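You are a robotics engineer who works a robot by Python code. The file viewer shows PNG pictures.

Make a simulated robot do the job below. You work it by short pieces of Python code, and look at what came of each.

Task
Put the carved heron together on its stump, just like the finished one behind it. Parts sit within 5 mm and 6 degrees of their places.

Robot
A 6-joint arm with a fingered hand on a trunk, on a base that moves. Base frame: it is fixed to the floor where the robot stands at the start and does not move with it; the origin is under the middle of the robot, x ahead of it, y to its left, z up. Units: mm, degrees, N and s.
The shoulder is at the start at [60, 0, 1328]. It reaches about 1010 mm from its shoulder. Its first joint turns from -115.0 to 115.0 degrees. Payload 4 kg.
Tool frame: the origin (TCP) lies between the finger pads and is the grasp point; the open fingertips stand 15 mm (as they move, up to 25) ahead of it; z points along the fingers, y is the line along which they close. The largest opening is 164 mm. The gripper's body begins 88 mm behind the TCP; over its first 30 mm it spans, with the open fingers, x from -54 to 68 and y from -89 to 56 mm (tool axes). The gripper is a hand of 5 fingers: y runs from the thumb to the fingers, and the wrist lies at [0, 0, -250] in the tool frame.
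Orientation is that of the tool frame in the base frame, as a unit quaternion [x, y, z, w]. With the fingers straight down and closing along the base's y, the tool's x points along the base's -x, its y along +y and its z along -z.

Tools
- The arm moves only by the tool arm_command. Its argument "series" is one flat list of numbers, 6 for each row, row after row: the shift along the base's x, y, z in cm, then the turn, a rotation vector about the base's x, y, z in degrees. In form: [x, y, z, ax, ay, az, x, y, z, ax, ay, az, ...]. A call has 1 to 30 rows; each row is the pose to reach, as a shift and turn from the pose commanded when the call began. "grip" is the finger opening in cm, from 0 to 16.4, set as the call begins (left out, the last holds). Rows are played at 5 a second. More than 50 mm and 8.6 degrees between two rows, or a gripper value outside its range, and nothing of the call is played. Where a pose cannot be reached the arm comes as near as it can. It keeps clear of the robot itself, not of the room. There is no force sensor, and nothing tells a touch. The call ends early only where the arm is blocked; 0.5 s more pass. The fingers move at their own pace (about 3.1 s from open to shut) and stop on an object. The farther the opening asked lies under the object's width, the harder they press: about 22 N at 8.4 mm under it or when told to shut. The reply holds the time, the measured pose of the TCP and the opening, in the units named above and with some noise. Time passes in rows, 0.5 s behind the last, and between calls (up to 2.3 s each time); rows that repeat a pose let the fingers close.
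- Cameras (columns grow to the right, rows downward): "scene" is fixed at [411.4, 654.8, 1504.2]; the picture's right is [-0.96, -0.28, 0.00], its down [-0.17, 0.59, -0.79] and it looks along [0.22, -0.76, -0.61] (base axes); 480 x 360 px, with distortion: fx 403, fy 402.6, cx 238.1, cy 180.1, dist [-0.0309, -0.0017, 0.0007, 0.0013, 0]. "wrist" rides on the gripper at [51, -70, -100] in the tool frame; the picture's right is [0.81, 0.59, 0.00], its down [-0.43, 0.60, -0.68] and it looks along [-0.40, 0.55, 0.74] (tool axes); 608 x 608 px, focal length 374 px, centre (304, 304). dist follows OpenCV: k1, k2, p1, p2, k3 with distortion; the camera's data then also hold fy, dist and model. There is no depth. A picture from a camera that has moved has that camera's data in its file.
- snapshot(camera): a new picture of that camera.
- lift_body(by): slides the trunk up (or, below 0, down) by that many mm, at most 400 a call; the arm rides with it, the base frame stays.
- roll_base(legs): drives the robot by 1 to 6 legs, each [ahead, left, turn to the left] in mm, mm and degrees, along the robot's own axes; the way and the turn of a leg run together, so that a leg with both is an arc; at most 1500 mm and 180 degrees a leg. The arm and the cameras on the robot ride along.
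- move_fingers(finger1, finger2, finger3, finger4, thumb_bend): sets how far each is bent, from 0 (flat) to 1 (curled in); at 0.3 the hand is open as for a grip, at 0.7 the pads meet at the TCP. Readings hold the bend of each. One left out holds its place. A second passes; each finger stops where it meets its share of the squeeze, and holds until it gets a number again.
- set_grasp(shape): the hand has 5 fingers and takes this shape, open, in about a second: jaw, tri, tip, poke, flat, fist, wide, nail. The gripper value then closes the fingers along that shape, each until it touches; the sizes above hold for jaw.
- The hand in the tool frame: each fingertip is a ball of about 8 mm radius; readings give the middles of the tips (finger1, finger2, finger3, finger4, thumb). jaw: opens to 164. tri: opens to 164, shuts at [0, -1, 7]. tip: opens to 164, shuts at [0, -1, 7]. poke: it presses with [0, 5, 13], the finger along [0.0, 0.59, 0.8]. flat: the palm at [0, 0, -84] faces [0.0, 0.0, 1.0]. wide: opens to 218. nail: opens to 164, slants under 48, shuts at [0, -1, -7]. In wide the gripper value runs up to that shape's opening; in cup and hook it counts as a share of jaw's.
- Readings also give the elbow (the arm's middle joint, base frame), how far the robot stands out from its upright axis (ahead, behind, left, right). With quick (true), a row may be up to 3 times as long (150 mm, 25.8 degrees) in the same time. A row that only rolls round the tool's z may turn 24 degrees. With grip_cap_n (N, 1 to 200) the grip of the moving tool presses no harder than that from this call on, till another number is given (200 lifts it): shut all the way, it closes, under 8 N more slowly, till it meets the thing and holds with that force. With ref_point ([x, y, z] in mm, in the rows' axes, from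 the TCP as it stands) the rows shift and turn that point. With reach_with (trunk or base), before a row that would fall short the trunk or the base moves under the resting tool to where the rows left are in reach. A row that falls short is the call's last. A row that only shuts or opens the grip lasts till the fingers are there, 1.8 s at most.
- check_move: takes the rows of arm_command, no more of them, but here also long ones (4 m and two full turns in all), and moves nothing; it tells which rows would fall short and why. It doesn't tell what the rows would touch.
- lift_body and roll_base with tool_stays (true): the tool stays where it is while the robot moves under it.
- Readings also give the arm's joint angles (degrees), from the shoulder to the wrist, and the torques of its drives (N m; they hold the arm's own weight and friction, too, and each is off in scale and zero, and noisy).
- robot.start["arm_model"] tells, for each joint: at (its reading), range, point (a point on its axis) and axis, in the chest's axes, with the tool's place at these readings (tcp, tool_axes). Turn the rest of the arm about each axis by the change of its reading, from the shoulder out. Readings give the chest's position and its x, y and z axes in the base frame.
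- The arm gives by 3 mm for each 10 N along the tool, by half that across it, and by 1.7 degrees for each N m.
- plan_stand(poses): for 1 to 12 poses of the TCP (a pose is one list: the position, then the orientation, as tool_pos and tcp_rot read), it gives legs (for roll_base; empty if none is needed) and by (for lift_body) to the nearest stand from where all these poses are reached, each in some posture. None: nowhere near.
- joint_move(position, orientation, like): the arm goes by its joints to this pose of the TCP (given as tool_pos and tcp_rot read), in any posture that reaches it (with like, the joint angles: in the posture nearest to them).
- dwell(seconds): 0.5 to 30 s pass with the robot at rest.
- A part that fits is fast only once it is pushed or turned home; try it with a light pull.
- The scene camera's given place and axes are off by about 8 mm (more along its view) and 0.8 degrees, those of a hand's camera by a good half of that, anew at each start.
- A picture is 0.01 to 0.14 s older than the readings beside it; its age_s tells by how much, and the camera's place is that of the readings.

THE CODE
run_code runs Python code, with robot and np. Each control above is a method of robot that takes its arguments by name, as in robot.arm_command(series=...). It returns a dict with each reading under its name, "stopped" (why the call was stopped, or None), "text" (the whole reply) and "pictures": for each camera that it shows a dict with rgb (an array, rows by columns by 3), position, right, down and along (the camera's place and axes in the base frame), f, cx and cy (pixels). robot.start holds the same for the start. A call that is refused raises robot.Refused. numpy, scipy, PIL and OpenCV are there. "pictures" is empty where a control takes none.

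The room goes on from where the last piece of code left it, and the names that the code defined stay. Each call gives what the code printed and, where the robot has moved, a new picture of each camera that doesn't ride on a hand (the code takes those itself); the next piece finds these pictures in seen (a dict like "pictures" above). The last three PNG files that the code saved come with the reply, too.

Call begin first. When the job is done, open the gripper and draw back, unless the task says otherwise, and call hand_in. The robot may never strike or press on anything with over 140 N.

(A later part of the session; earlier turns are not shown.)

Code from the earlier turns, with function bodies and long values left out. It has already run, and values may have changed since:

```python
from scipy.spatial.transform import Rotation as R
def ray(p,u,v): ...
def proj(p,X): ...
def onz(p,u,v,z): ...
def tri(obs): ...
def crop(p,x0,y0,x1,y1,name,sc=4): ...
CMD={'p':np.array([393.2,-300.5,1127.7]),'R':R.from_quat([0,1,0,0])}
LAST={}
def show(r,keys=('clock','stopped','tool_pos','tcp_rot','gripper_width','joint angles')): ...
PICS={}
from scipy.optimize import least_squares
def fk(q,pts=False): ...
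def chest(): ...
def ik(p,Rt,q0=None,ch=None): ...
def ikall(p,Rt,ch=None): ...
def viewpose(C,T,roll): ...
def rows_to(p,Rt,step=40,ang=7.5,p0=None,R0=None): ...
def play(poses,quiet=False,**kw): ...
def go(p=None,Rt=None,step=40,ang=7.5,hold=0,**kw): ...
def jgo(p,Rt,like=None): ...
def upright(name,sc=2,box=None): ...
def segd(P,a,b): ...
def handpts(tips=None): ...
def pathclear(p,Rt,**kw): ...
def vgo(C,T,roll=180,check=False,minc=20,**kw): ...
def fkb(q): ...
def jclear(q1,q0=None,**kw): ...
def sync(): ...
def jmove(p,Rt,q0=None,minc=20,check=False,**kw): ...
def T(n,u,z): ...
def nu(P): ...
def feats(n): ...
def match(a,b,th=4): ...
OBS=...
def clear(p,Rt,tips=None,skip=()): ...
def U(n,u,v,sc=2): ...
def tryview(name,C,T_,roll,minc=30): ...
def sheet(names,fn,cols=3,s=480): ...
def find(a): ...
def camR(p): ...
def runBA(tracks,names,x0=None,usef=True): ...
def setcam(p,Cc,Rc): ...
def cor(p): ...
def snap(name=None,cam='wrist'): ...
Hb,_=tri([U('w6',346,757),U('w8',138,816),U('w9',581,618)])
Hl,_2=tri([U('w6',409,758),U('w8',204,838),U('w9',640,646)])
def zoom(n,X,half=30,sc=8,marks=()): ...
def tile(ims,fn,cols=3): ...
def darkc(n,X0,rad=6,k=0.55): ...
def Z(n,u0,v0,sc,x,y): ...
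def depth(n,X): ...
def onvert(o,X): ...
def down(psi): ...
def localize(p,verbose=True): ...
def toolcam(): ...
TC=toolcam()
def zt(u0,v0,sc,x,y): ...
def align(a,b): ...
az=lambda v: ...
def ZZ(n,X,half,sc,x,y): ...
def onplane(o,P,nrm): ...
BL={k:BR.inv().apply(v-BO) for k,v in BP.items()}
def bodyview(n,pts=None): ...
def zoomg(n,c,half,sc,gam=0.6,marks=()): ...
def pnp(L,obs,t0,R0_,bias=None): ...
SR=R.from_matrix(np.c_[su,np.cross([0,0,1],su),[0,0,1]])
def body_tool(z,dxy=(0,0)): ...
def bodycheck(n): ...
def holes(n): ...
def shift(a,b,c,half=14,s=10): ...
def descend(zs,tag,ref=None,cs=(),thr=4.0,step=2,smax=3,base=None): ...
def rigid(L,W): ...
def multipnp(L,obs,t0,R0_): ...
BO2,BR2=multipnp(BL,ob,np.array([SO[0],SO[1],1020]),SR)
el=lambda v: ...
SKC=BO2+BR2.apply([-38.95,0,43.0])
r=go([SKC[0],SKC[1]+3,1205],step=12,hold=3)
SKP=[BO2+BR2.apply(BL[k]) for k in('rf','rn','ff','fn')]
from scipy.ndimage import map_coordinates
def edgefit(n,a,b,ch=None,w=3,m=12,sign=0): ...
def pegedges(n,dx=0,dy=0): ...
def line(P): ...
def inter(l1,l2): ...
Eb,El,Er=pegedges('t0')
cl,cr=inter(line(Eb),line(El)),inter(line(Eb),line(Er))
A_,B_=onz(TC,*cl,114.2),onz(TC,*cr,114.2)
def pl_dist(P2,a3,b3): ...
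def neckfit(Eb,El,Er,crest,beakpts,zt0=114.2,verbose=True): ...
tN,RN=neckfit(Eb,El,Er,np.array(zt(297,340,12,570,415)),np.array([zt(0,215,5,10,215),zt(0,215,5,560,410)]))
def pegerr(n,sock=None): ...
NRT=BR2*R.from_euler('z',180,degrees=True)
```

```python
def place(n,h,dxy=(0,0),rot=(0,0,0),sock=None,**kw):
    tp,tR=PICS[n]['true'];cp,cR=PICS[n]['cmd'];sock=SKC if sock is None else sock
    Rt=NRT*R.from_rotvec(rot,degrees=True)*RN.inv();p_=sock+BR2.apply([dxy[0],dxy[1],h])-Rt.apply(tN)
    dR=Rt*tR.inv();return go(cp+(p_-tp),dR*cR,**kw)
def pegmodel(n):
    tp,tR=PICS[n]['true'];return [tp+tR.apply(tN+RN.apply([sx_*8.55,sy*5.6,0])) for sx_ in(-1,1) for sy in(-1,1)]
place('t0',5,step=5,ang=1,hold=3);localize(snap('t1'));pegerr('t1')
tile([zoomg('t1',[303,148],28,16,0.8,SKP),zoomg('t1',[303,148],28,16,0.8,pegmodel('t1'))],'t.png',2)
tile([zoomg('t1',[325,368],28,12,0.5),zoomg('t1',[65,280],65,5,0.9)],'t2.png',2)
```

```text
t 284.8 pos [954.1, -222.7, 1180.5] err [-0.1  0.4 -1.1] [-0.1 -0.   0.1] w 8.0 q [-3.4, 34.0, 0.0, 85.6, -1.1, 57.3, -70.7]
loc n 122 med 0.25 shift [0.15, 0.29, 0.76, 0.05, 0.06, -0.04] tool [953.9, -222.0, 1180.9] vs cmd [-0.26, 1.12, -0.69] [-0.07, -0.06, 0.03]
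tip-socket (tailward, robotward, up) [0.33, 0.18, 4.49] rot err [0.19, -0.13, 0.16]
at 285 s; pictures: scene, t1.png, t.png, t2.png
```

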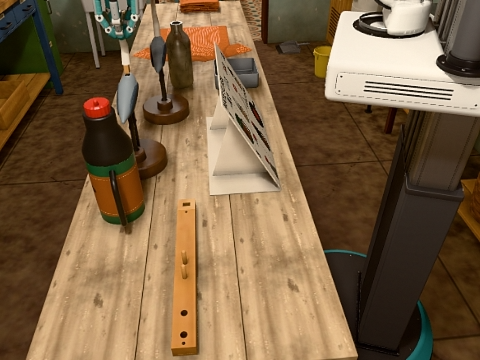

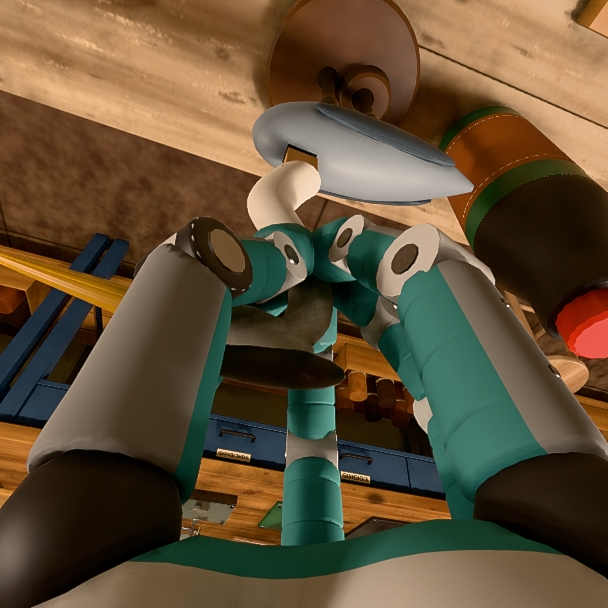

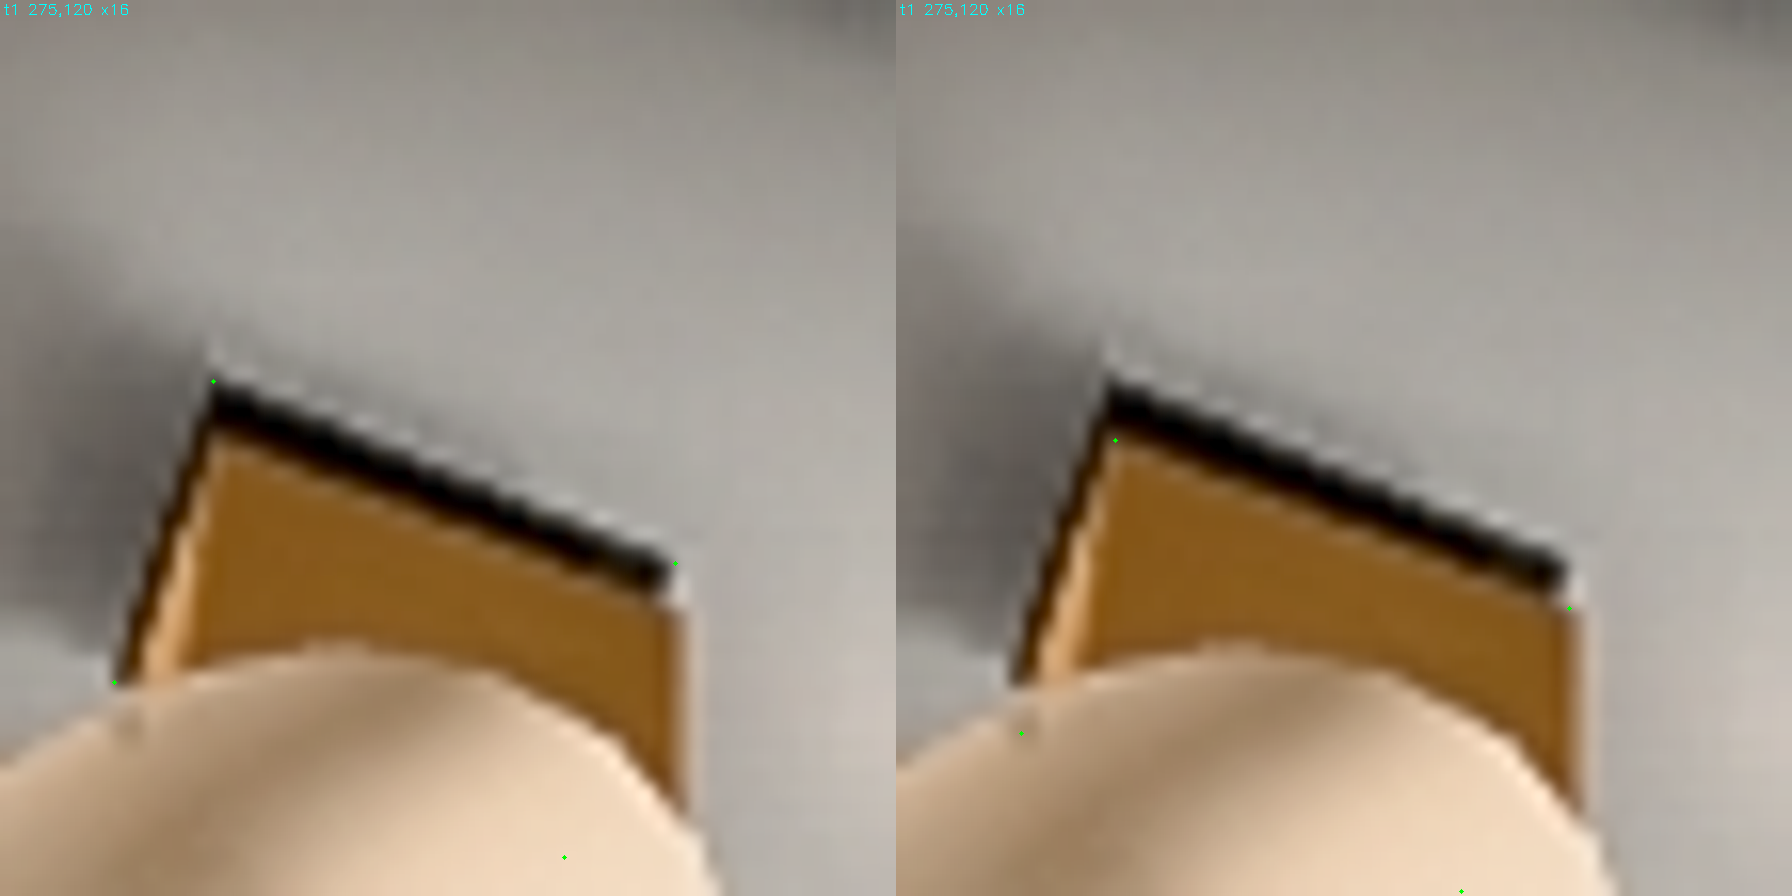

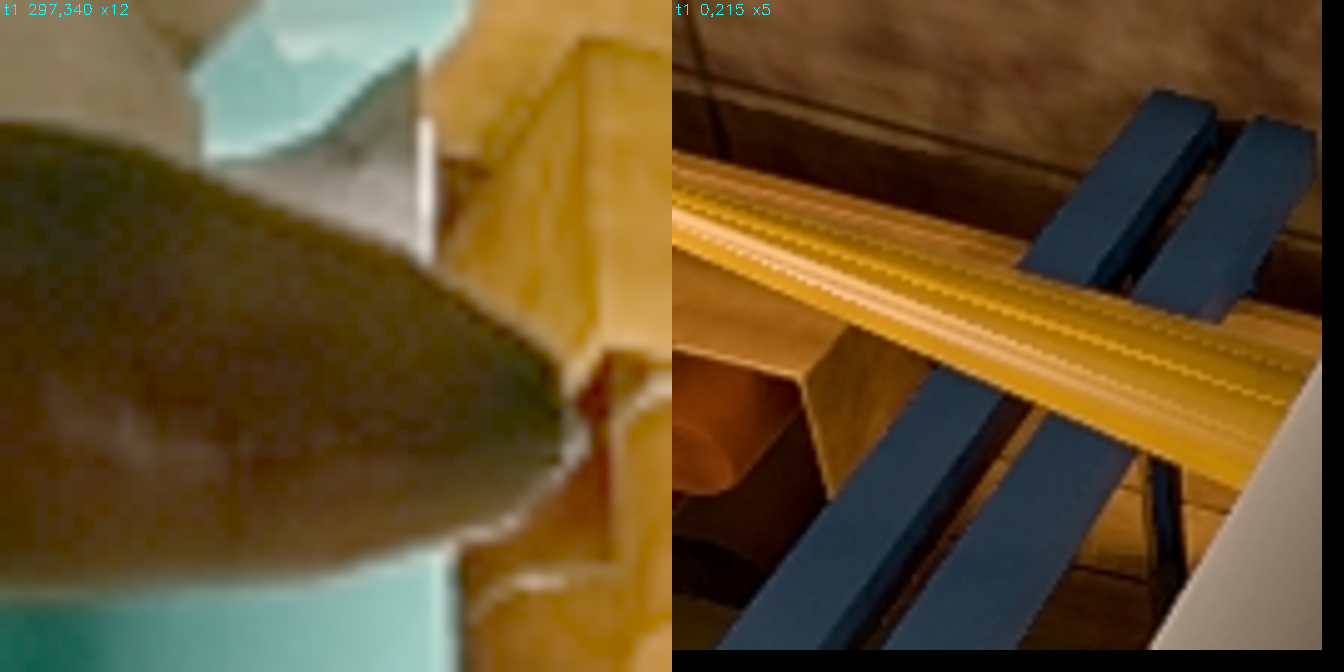

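```python
go(CMD['p']+BR2.apply([-0.7,-0.1,-2.8]),step=1,hold=2);localize(snap('t2'));pegerr('t2');print(LAST['joint torques'])
tile([zoomg('t2',[303,155],22,20,0.8,SKP)],'t.png',1)
```

```text
t 286.3 pos [955.4, -223.7, 1179.0] err [0.9 0.  0.2] [-0.1 -0.   0.1] w 7.9 q [-3.2, 34.3, 0.0, 85.5, -1.1, 57.1, -70.8]
loc n 122 med 0.27 shift [-0.0, 0.7, -0.6, 0.07, 0.06, -0.06] tool [954.4, -223.4, 1178.7] vs cmd [-0.13, 0.34, -0.06] [-0.06, -0.04, 0.03]
tip-socket (tailward, robotward, up) [-1.13, 0.23, 2.32] rot err [0.17, -0.12, 0.16]
[-1.06, -31.36, -1.62, -6.68, -0.01, 0.06, -0.03]
at 286 s; pictures: scene, t2.png, t.png
```

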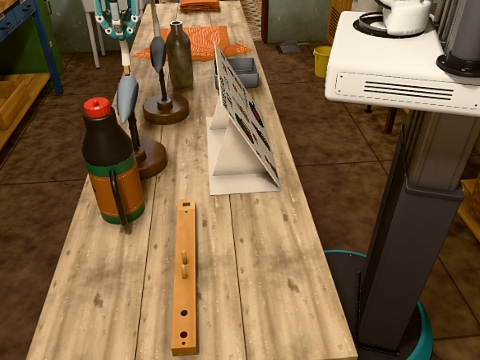

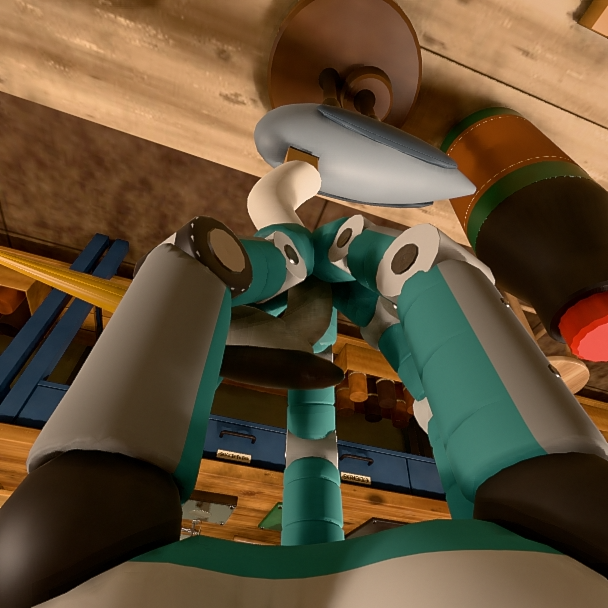

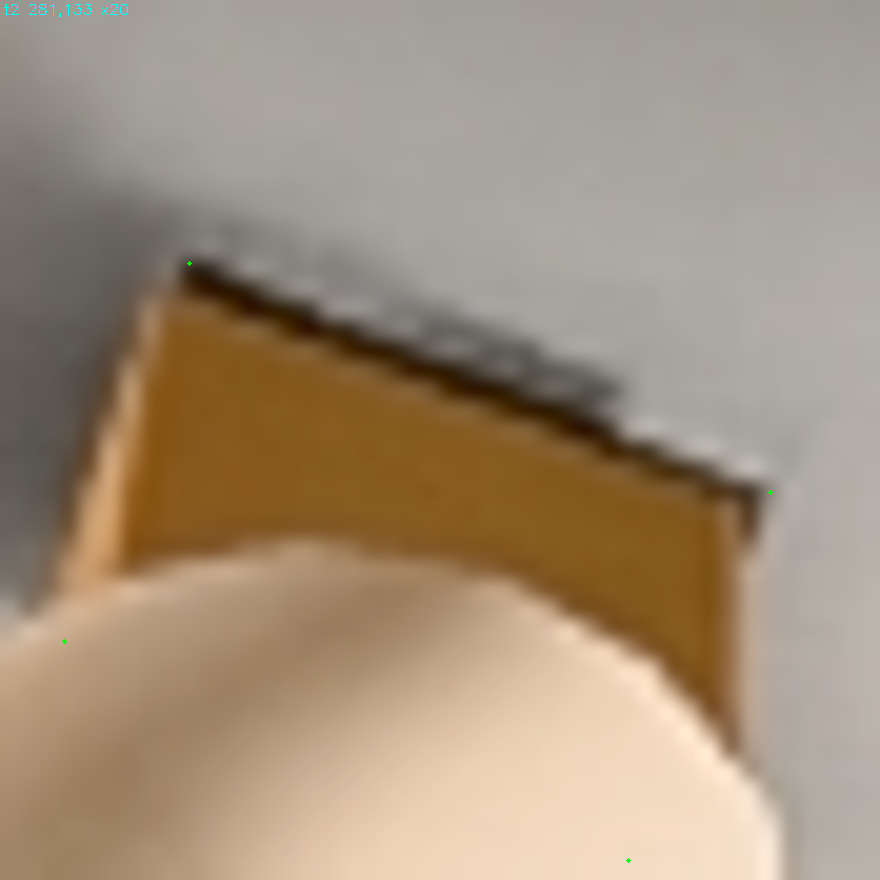

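```python
def servo(tag,h,tgt=(-0.25,0.05),tol=0.2,nmax=6,gain=0.7,last='t2'):
    n=last
    for i in range(nmax):
        tp,tR=PICS[n]['true'];d=BR2.inv().apply(tp+tR.apply(tN)-SKC)-[tgt[0],tgt[1],h]
        if abs(d[0])<tol and abs(d[1])<tol and abs(d[2])<0.7: break
        go(CMD['p']-BR2.apply(d*gain),step=1,hold=1,quiet=True);n=f'{tag}{i}';localize(snap(n),False);pegerr(n)
    return n
n=servo('u',1.8)
tile([zoomg(n,[303,155],22,20,0.8,SKP)],'t.png',1)
```

```text
tip-socket (tailward, robotward, up) [-0.32, -0.48, 2.05] rot err [0.17, -0.13, 0.17]
tip-socket (tailward, robotward, up) [-0.51, 0.08, 1.92] rot err [0.17, -0.13, 0.17]
tip-socket (tailward, robotward, up) [-0.5, 0.04, 1.92] rot err [0.16, -0.13, 0.17]
tip-socket (tailward, robotward, up) [0.1, 0.0, 1.63] rot err [0.16, -0.13, 0.17]
tip-socket (tailward, robotward, up) [0.05, -0.1, 1.76] rot err [0.16, -0.13, 0.16]
tip-socket (tailward, robotward, up) [0.02, -0.03, 1.82] rot err [0.16, -0.13, 0.16]
at 292 s; pictures: scene, u4.png, u5.png, t.png
```

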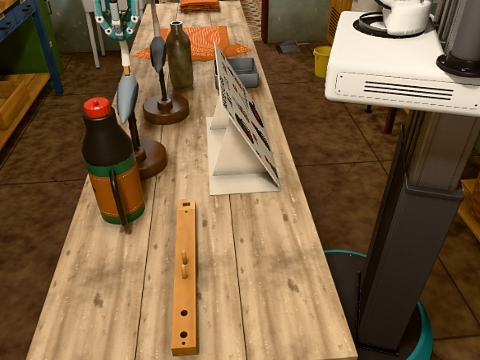

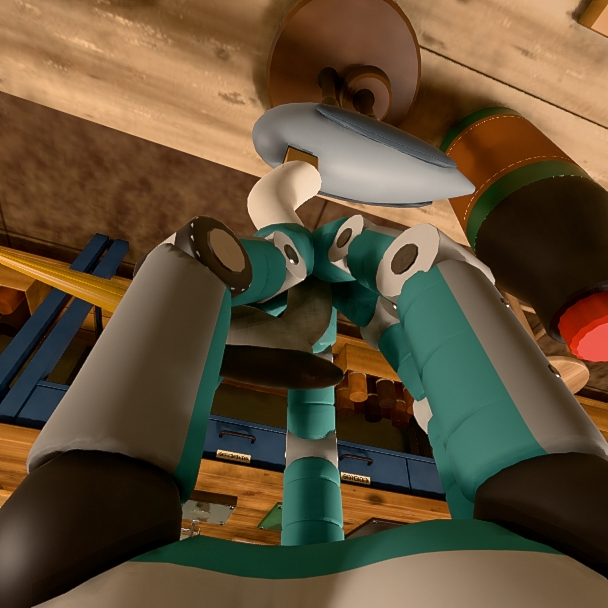

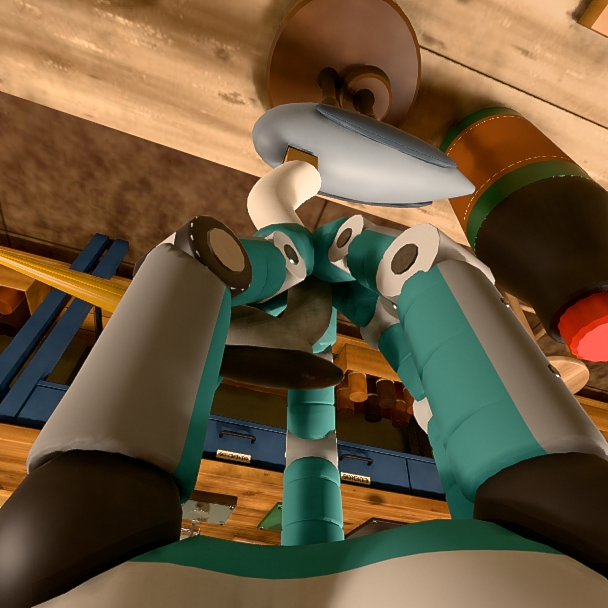

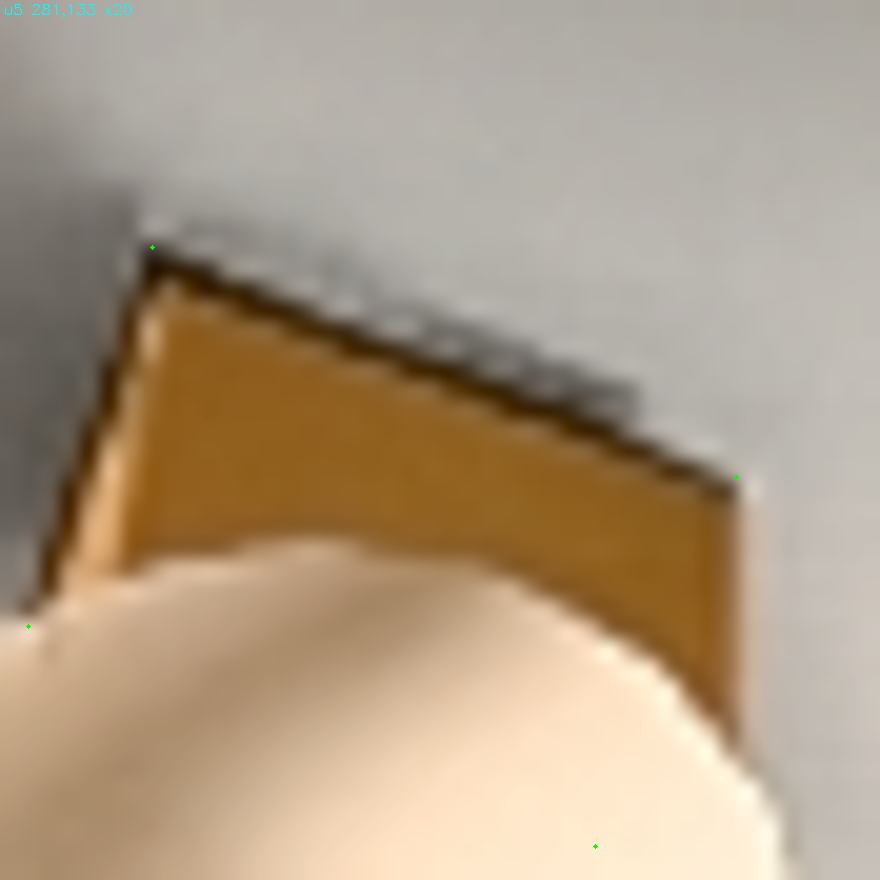

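```python
go(CMD['p']+BR2.apply([-0.15,0,0]),quiet=True)
z0=CMD['p'][2]
nm=descend([z0-1,z0-2,z0-3,z0-4,z0-5.5,z0-7],'v','u5',[(300,180),(325,372)],thr=1.6,step=1,smax=3,base=-31.4)
for n in nm: pegerr(n)
tile([zoomg(n,[303,155],22,10,0.8,SKP) for n in nm],'t.png',3)
```

```text
1177.2 [ 953.9 -222.3 1177.1] [-0.98, -31.51, -1.65, -6.73, -0.02, 0.08, -0.03] [(0, 0, 1.0), (0, 0, 0.98)]
1176.2 [ 953.9 -222.3 1177.1] [-0.96, -31.34, -1.68, -6.68, -0.03, 0.05, -0.06] [(0, 0, 1.0), (0, 0, 0.98)]
1175.2 [ 954.5 -222.6 1175.8] [-1.01, -31.43, -1.76, -6.58, -0.01, 0.04, -0.04] [(0, 0, 1.0), (0, 0, 0.98)]
1174.2 [ 953.7 -222.  1174.7] [-0.88, -31.42, -1.81, -6.63, 0.0, 0.03, -0.04] [(0, 0, 1.0), (0, 0, 0.98)]
1172.7 [ 953.9 -222.5 1172.4] [-1.03, -31.48, -1.61, -6.58, 0.0, 0.06, -0.03] [(0, 0, 1.0), (0, 0, 0.96)]
1171.2 [ 954.4 -222.3 1171.3] [-0.9, -31.39, -1.88, -6.68, -0.02, 0.09, -0.06] [(0, 0, 1.0), (0, 0, 0.96)]
tip-socket (tailward, robotward, up) [-0.03, 0.51, 0.71] rot err [0.14, -0.14, 0.16]
tip-socket (tailward, robotward, up) [-0.02, 0.45, 0.7] rot err [0.16, -0.14, 0.16]
tip-socket (tailward, robotward, up) [-0.4, -0.02, -0.63] rot err [0.17, -0.12, 0.16]
tip-socket (tailward, robotward, up) [0.4, 0.54, -1.72] rot err [0.18, -0.12, 0.17]
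tip-socket (tailward, robotward, up) [-0.1, 0.57, -4.03] rot err [0.19, -0.11, 0.16]
tip-socket (tailward, robotward, up) [-0.18, 0.1, -5.11] rot err [0.19, -0.13, 0.16]
at 298 s; pictures: scene, v4.png, v5.png, t.png
```

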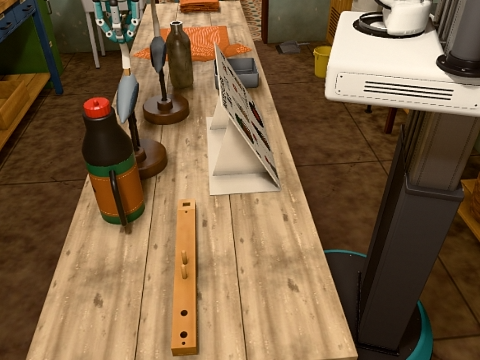

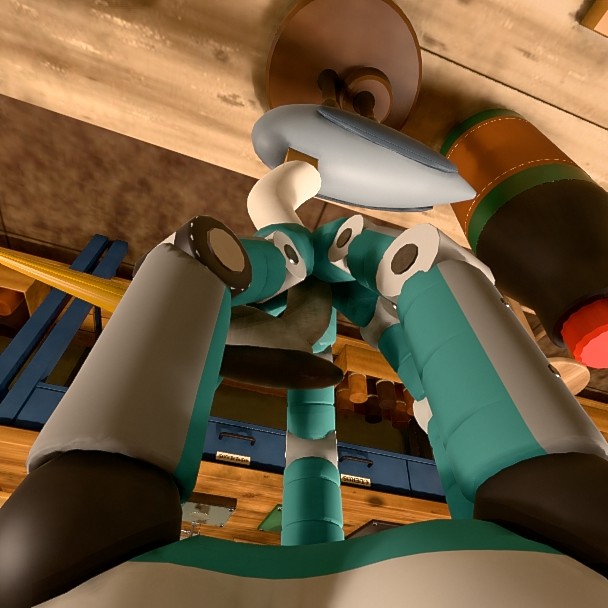

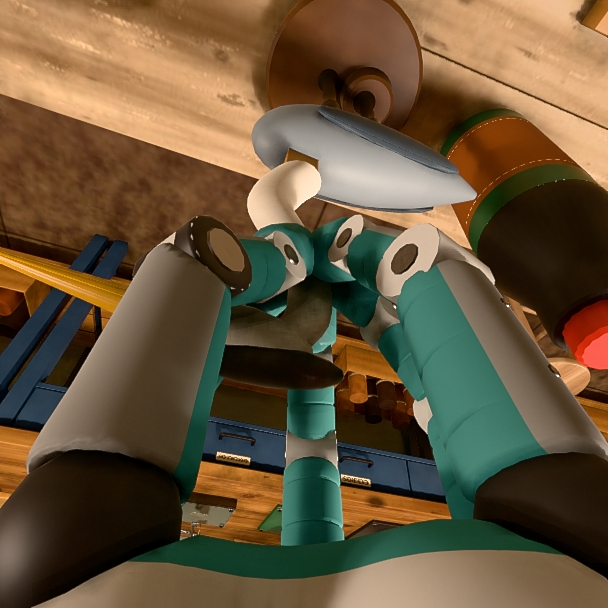

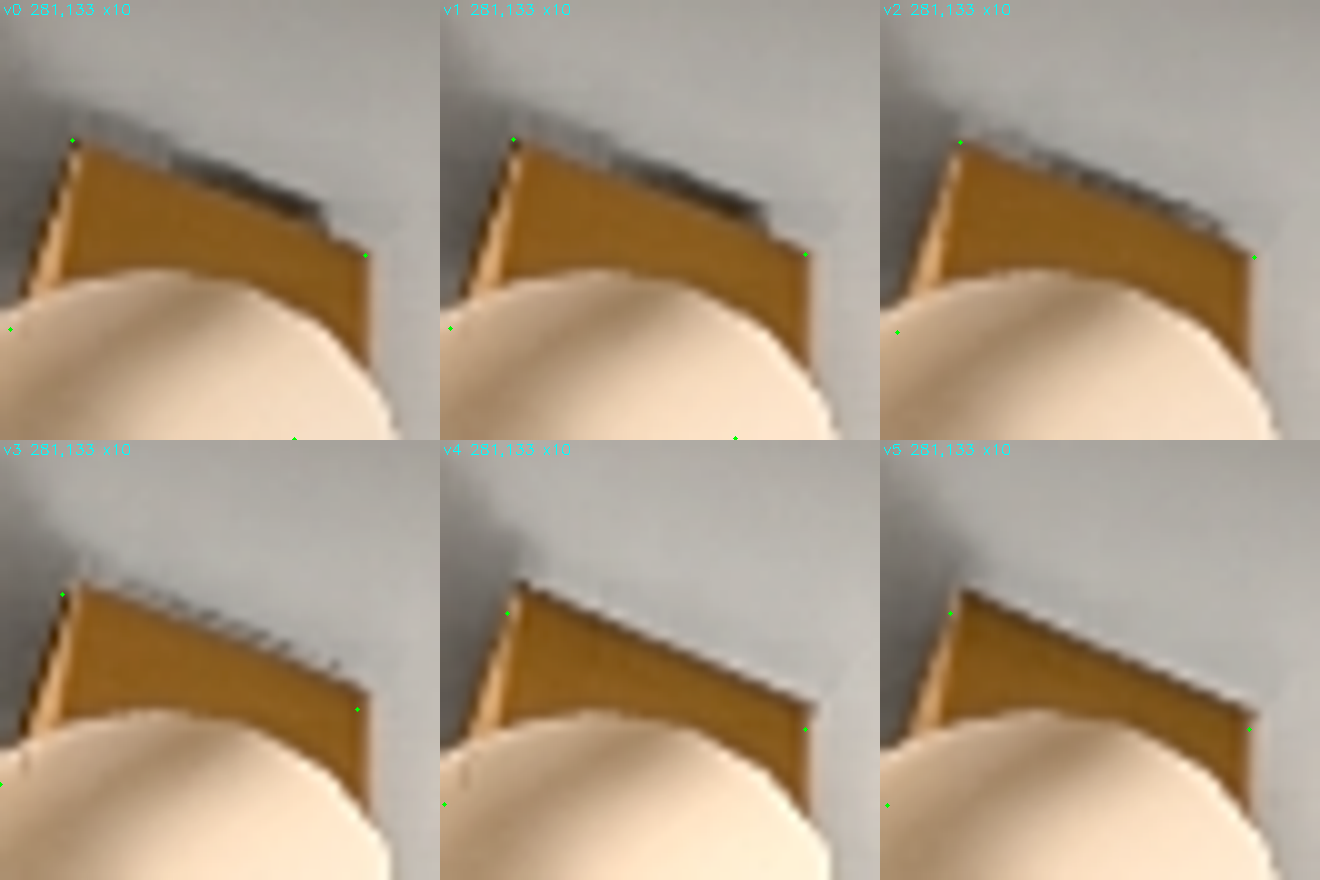

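```python
z0=CMD['p'][2]
nm=descend([z0-3,z0-6,z0-9],'va','u5',[(300,180),(325,372)],thr=2.0,step=1.5,smax=3,base=-31.4)
pegerr(nm[-1])
SN=SR*R.from_euler('z',180,degrees=True);SKN=np.array([*((Hl+Hb)/2)[:2],1020])+SR.apply([-38.95,0,43]);print(SKN)
def nerr(n):
    tp,tR=PICS[n]['true'];d=SR.inv().apply(tp+tR.apply(tN)-SKN);rv=(SN.inv()*tR*RN).as_rotvec(degrees=True)
    print('tip vs nominal socket (tailward, robotward, up)',np.round(d,2).tolist(),'rot',np.round(rv,2).tolist());return d,rv
def nplace(n,h,dxy=(0,0),rot=(0,0,0),**kw):
    tp,tR=PICS[n]['true'];cp,cR=PICS[n]['cmd']
    Rt=SN*R.from_rotvec(rot,degrees=True)*RN.inv();p_=SKN+SR.apply([dxy[0],dxy[1],h])-Rt.apply(tN)
    return go(cp+(p_-tp),Rt*tR.inv()*cR,**kw)
d,rv=nerr(nm[-1])
if len(nm)==3:
    r=nplace(nm[-1],d[2],(0,0),step=1,ang=.3,hold=2);print(r['joint torques']);localize(snap('vb'));nerr('vb');print([shift('u5','vb',c) for c in[(300,180),(325,372)]])
    NOM={k:np.array([*((Hl+Hb)/2)[:2],1020])+SR.apply(BL[k]) for k in BL}
    tile([zoomg('vb',[365,160],125,5,0.8,list(NOM.values()))],'t.png',1)
```

```text
1168.2 [ 953.9 -223.1 1168.5] [-1.09, -31.77, -1.9, -6.69, 0.0, 0.14, -0.02] [(0, 0, 1.0), (0, 0, 0.98)]
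1165.2 [ 954.1 -222.6 1165.2] [-1.08, -31.62, -1.78, -6.46, 0.01, 0.13, -0.04] [(0, 0, 1.0), (0, 0, 0.97)]
1162.2 [ 953.8 -222.9 1161.8] [-1.13, -31.61, -1.71, -6.51, 0.0, 0.1, -0.05] [(0, 1, 1.0), (0, 0, 0.97)]
tip-socket (tailward, robotward, up) [-0.54, 1.04, -14.54] rot err [0.2, -0.14, 0.16]
[ 968.  -225.3 1063. ]
tip vs nominal socket (tailward, robotward, up) [-1.02, 5.29, -14.97] rot [1.66, 0.08, -0.4]
t 304.2 pos [962.0, -219.8, 1162.9] err [ 0.3 -0.4  0.5] [-0.2  0.  -0.1] w 8.2 q [-3.9, 37.6, 0.0, 82.4, -1.7, 58.5, -70.2]
[-1.08, -32.91, -1.73, -6.53, -0.01, 0.08, -0.04]
loc n 118 med 0.31 shift [-1.06, 0.1, -1.29, 0.02, 0.08, -0.01] tool [961.8, -218.2, 1162.6] vs cmd [0.06, 1.26, 0.26] [-0.05, 0.05, -0.05]
tip vs nominal socket (tailward, robotward, up) [0.63, -0.33, -14.35] rot [-0.11, 0.05, -0.08]
[(0, 0, 1.0), (0, 0, 0.96)]
at 304 s; pictures: scene, va2.png, vb.png, t.png
```

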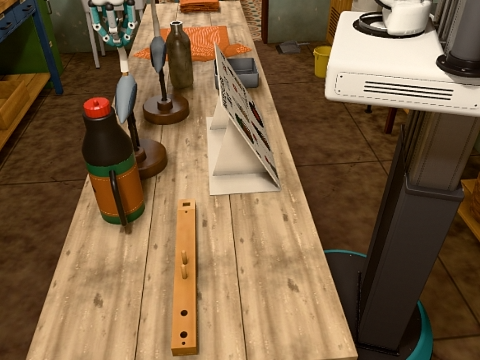

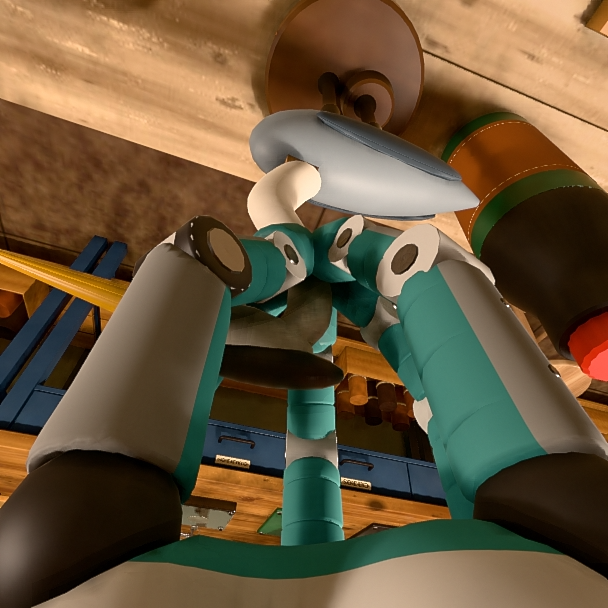

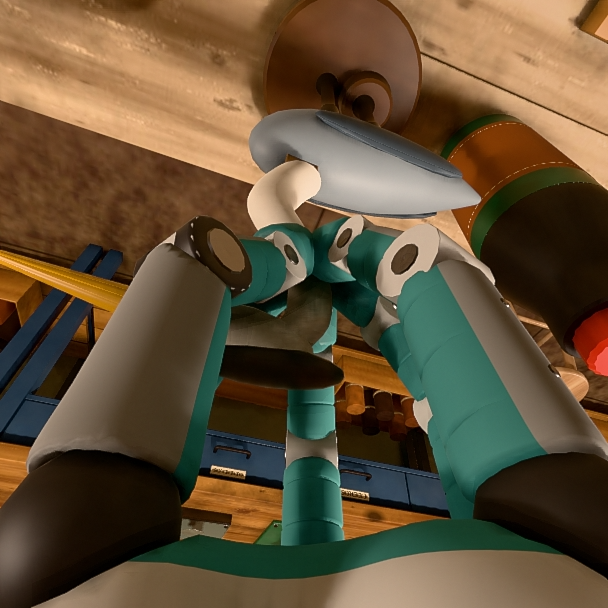

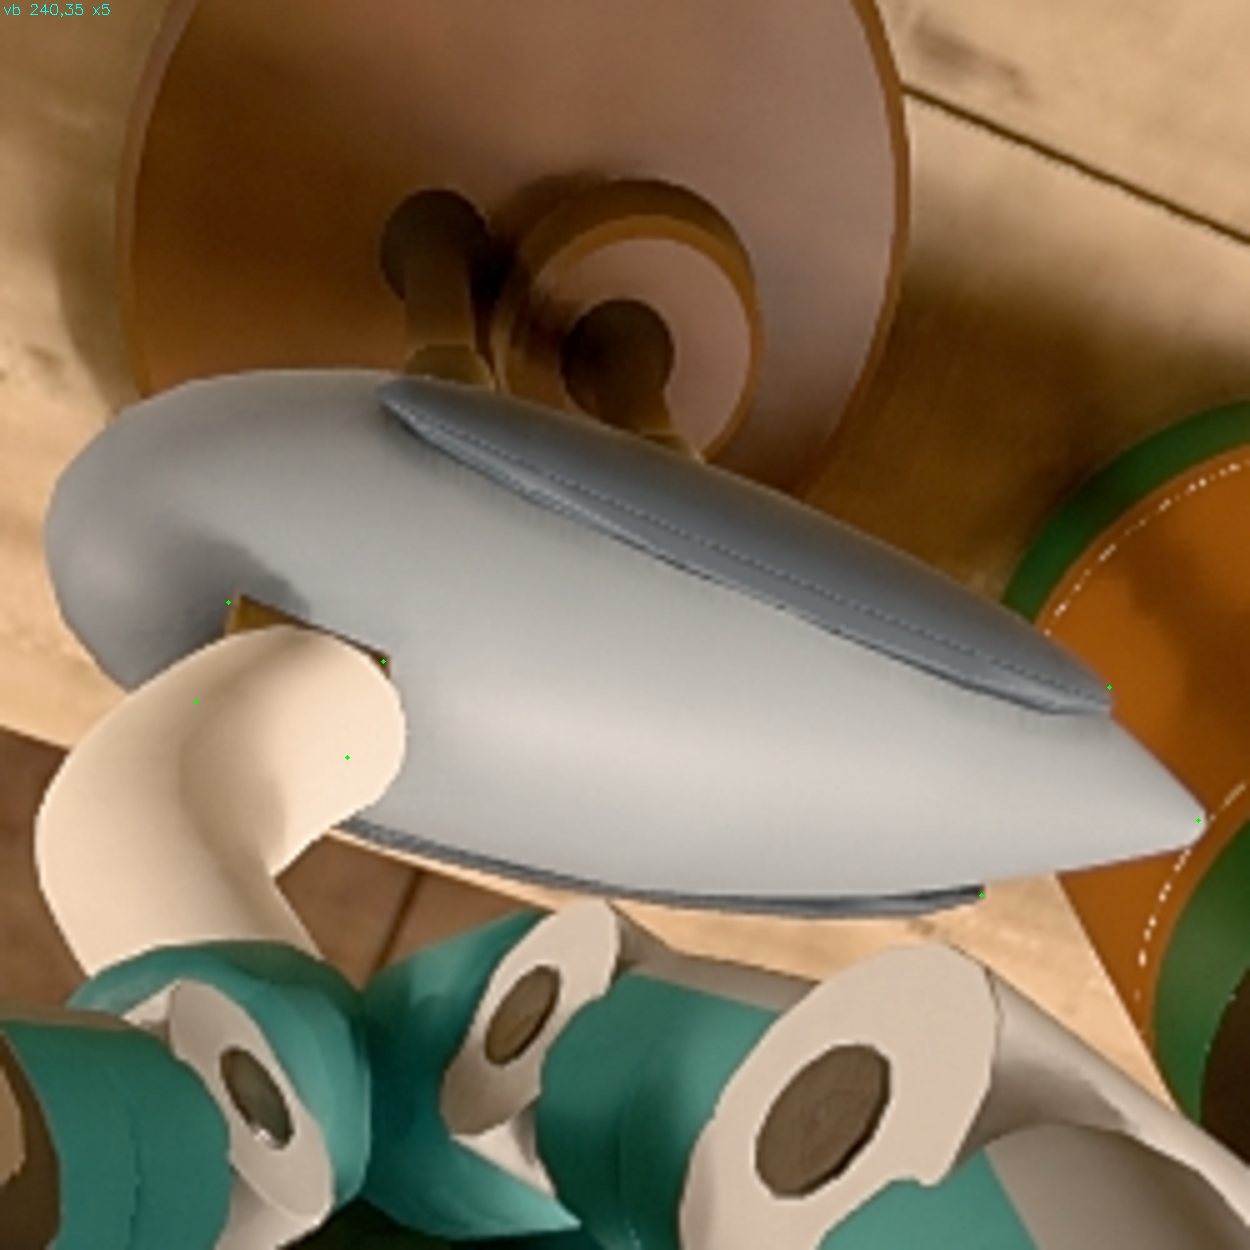

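```python
go(CMD['p']+SR.apply([-0.5,-0.5,0]),quiet=True)
nm=descend([1159,1156,1154,1152.5,1151,1149.5,1148],'vc','u5',[(300,180),(325,372)],thr=4.0,step=1.5,smax=5,base=-32.7)
nerr(nm[-1])
tile([zoomg(nm[-1],[365,160],125,5,0.8,list(NOM.values()))],'t.png',1)
```

```text
1159.0 [ 962.5 -218.2 1158.3] [-0.9, -33.03, -1.68, -6.34, -0.01, 0.05, -0.03] [(0, 0, 1.0), (0, 0, 0.96)]
1156.0 [ 962.5 -218.7 1156.1] [-0.95, -32.28, -1.67, -6.67, -0.01, 0.12, -0.03] [(0, 0, 1.0), (0, 0, 0.95)]
1154.0 [ 962.1 -218.3 1153.5] [-0.6, -33.2, -1.85, -6.32, 0.03, 0.03, -0.09] [(0, 0, 1.0), (0, 0, 0.95)]
1152.5 [ 961.7 -219.  1152.5] [-1.24, -32.68, -1.75, -6.56, -0.01, 0.11, -0.03] [(0, 0, 1.0), (0, 0, 0.95)]
1151.0 [ 962.3 -219.1 1151.9] [-0.93, -30.85, -1.75, -6.01, -0.01, 0.12, -0.06] [(0, 0, 1.0), (0, 0, 0.93)]
1149.5 [ 961.9 -219.1 1151.8] [-0.93, -28.65, -1.79, -5.19, 0.04, 0.17, -0.03] [(0, 0, 0.99), (0, 0, 0.94)]
contact
tip vs nominal socket (tailward, robotward, up) [-0.3, -0.42, -25.18] rot [0.02, 0.06, -0.07]
at 311 s; pictures: scene, vc4.png, vc5.png, t.png
```

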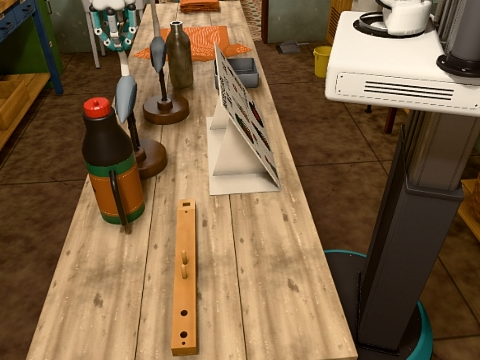

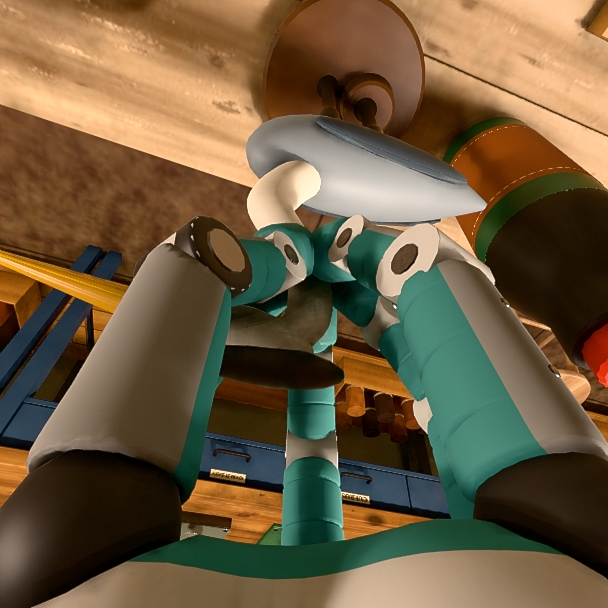

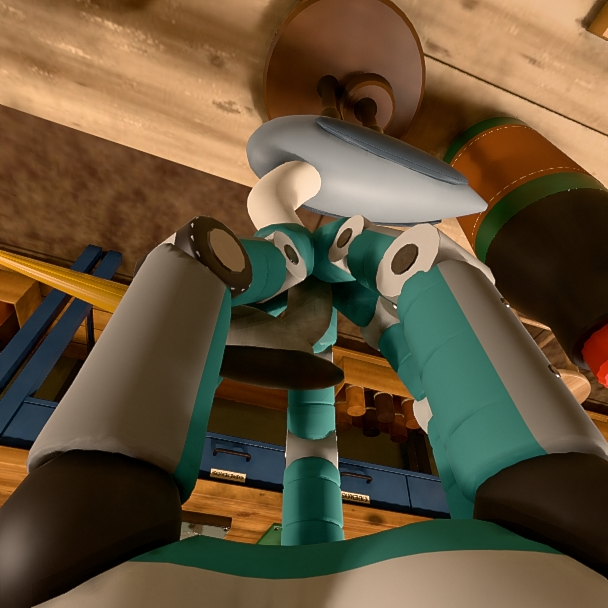

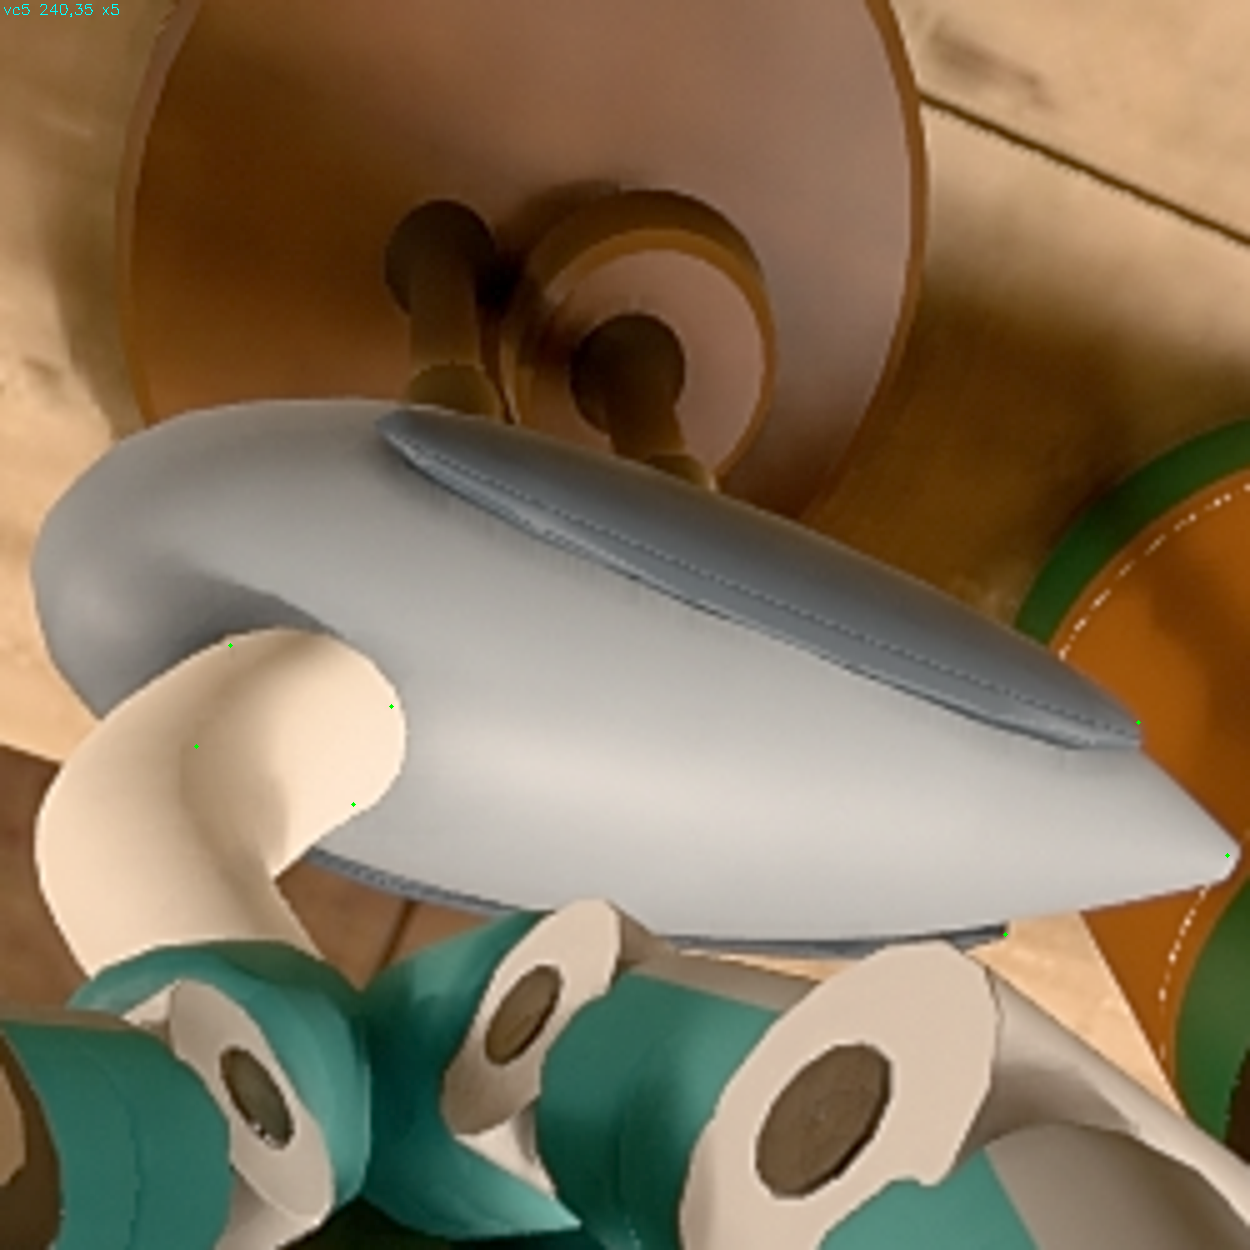

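```python
go([CMD['p'][0],CMD['p'][1],1151.3],step=1,hold=1)
r=go(hold=4,grip_cap_n=3);localize(snap('x0'));print([shift('vc5','x0',c) for c in[(300,180),(325,372),(470,200)]])
r=go(hold=5,grip=3.0);localize(snap('x1'));print([shift('vc5','x1',c,s=25) for c in[(300,180),(325,372),(470,200)]])
r=go(hold=8,grip=8.0);r=robot.dwell(seconds=2);LAST.update(r);localize(snap('x2'));print([shift('vc5','x2',c,s=25) for c in[(300,180),(325,372),(470,200)]])
```

```text
t 312.3 pos [961.0, -218.2, 1153.3] err [-1.3  1.5  2. ] [ 0.1  0.  -0.1] w 8.2 q [-3.8, 38.4, 0.0, 82.8, -1.7, 57.3, -70.2]
t 313.6 pos [962.1, -218.6, 1152.7] err [-0.2  1.1  1.4] [ 0.1  0.  -0.1] w 7.2 q [-3.8, 38.5, 0.0, 82.6, -1.7, 57.4, -70.2]
loc n 130 med 0.26 shift [-0.23, -0.6, -0.24, 0.01, 0.04, -0.05] tool [962.2, -218.4, 1152.6] vs cmd [-0.19, 1.3, 1.3] [-0.03, -0.04, -0.05]
[(0, -1, 1.0), (0, -2, 0.97), (0, -1, 0.99)]
t 316.0 pos [963.0, -218.8, 1150.7] err [ 0.7  0.9 -0.6] [-0.   0.1  0. ] w 30.6 q [-3.8, 38.5, 0.0, 82.7, -1.7, 57.3, -70.2]
loc n 112 med 0.31 shift [-0.87, -0.0, -0.16, 0.05, -0.05, -0.08] tool [962.1, -218.4, 1150.9] vs cmd [-0.25, 1.34, -0.44] [-0.07, 0.04, -0.05]
[(2, -3, 0.88), (-4, -2, 0.88), (25, 5, 0.89)]
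t 318.8 pos [963.0, -218.8, 1150.7] err [ 0.7  0.9 -0.6] [-0.   0.1  0. ] w 80.1 q [-3.8, 38.5, 0.0, 82.7, -1.7, 57.3, -70.2]
loc n 160 med 0.23 shift [-1.09, -0.08, -0.18, 0.06, -0.07, -0.08] tool [961.9, -218.5, 1150.8] vs cmd [-0.44, 1.28, -0.51] [-0.05, 0.01, -0.05]
[(-9, 5, 0.97), (-1, 0, 0.93), (-22, 3, 0.89)]
at 321 s; pictures: scene, x0.png, x1.png, x2.png
```

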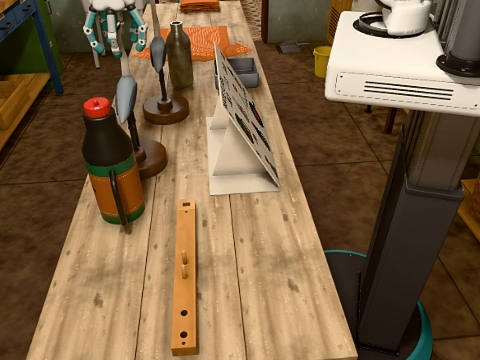

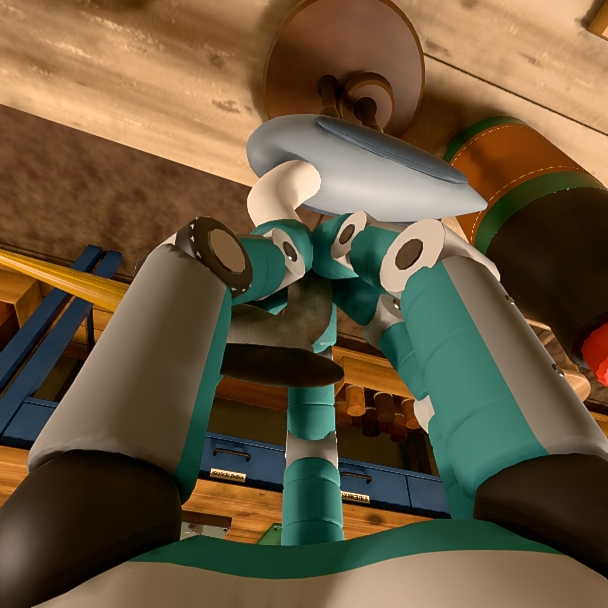

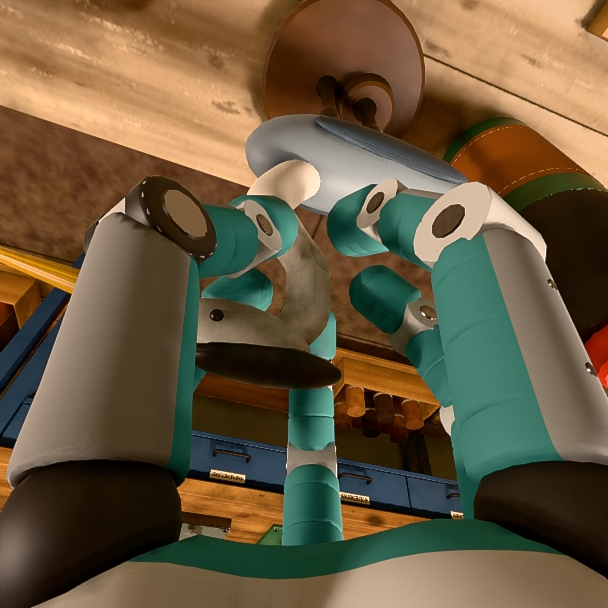

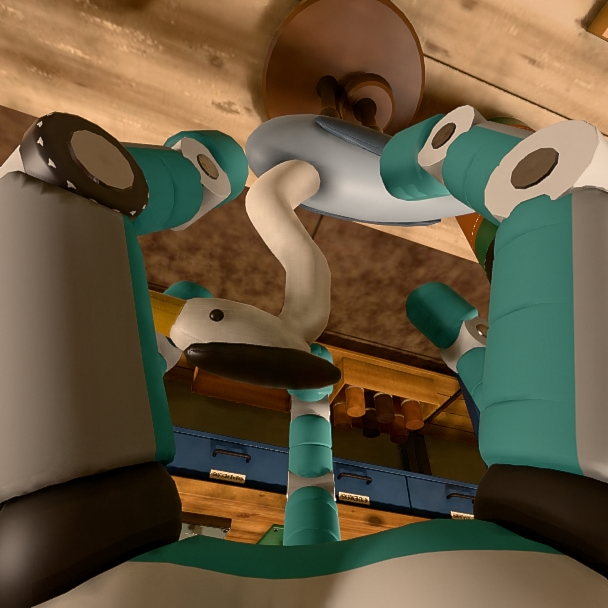

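```python
r=go(CMD['p']+[0,0,50],step=6,hold=1);localize(snap('y0'))
r=go(CMD['p']+[0,0,60],step=10,hold=1);localize(snap('y1'))
OBS.pop('neck');OBS.pop('beak');OBS['ourneck']=([968,-225,1060],[968,-225,1185],28);OBS['ourbeak']=([968,-225,1180],[998,-308,1173],12)
go([800,-260,1270],step=25)
r=robot.move_fingers(finger1=0.0,finger2=0.0,finger3=0.0,finger4=0.0,thumb_bend=0.0);LAST.update(r);r=robot.dwell(seconds=1);LAST.update(r)
if tryview('y2',[660,-320,1260],[965,-205,1040],180,minc=40): localize(PICS['y2']);upright('y2')
```

```text
t 323.1 pos [962.7, -219.0, 1200.7] err [ 0.4  0.7 -0.6] [-0.2  0.   0. ] w 80.2 q [-3.8, 35.2, 0.0, 80.6, -1.6, 62.8, -70.4]
loc n 188 med 0.22 shift [0.11, -0.22, 0.46, 0.02, -0.02, -0.07] tool [962.1, -218.6, 1200.9] vs cmd [-0.2, 1.16, -0.45] [-0.05, -0.01, -0.04]
t 324.9 pos [962.3, -219.4, 1259.9] err [-0.   0.3 -1.4] [-0.2  0.   0. ] w 80.2 q [-3.8, 32.1, 0.0, 76.6, -1.5, 69.8, -70.6]
loc n 291 med 0.21 shift [-0.06, 1.31, -0.36, 0.06, -0.06, 0.03] tool [962.4, -217.9, 1260.6] vs cmd [0.06, 1.87, -0.73] [-0.05, 0.03, -0.04]
t 326.6 pos [799.8, -258.8, 1270.3] err [-0.2  1.2  0.3] [ 0.  -0.2 -0.1] w 80.2 q [-0.1, 6.1, 0.0, 111.6, -1.5, 60.6, -74.1]
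y2 ok ('sign_top', 79) [7.3, 2.0, 0.0, 131.7, 11.0, 35.2, -72.1] [-0.7  1.4  0.4]
loc n 149 med 0.21 shift [-0.48, -0.16, -0.2, 0.05, 0.04, -0.08] tool [760.2, -281.0, 1183.0] vs cmd [-0.31, 1.13, 0.27] [0.0, 0.25, 0.21]
at 331 s; pictures: scene, y1.png, y2.png, y2_u.png
```

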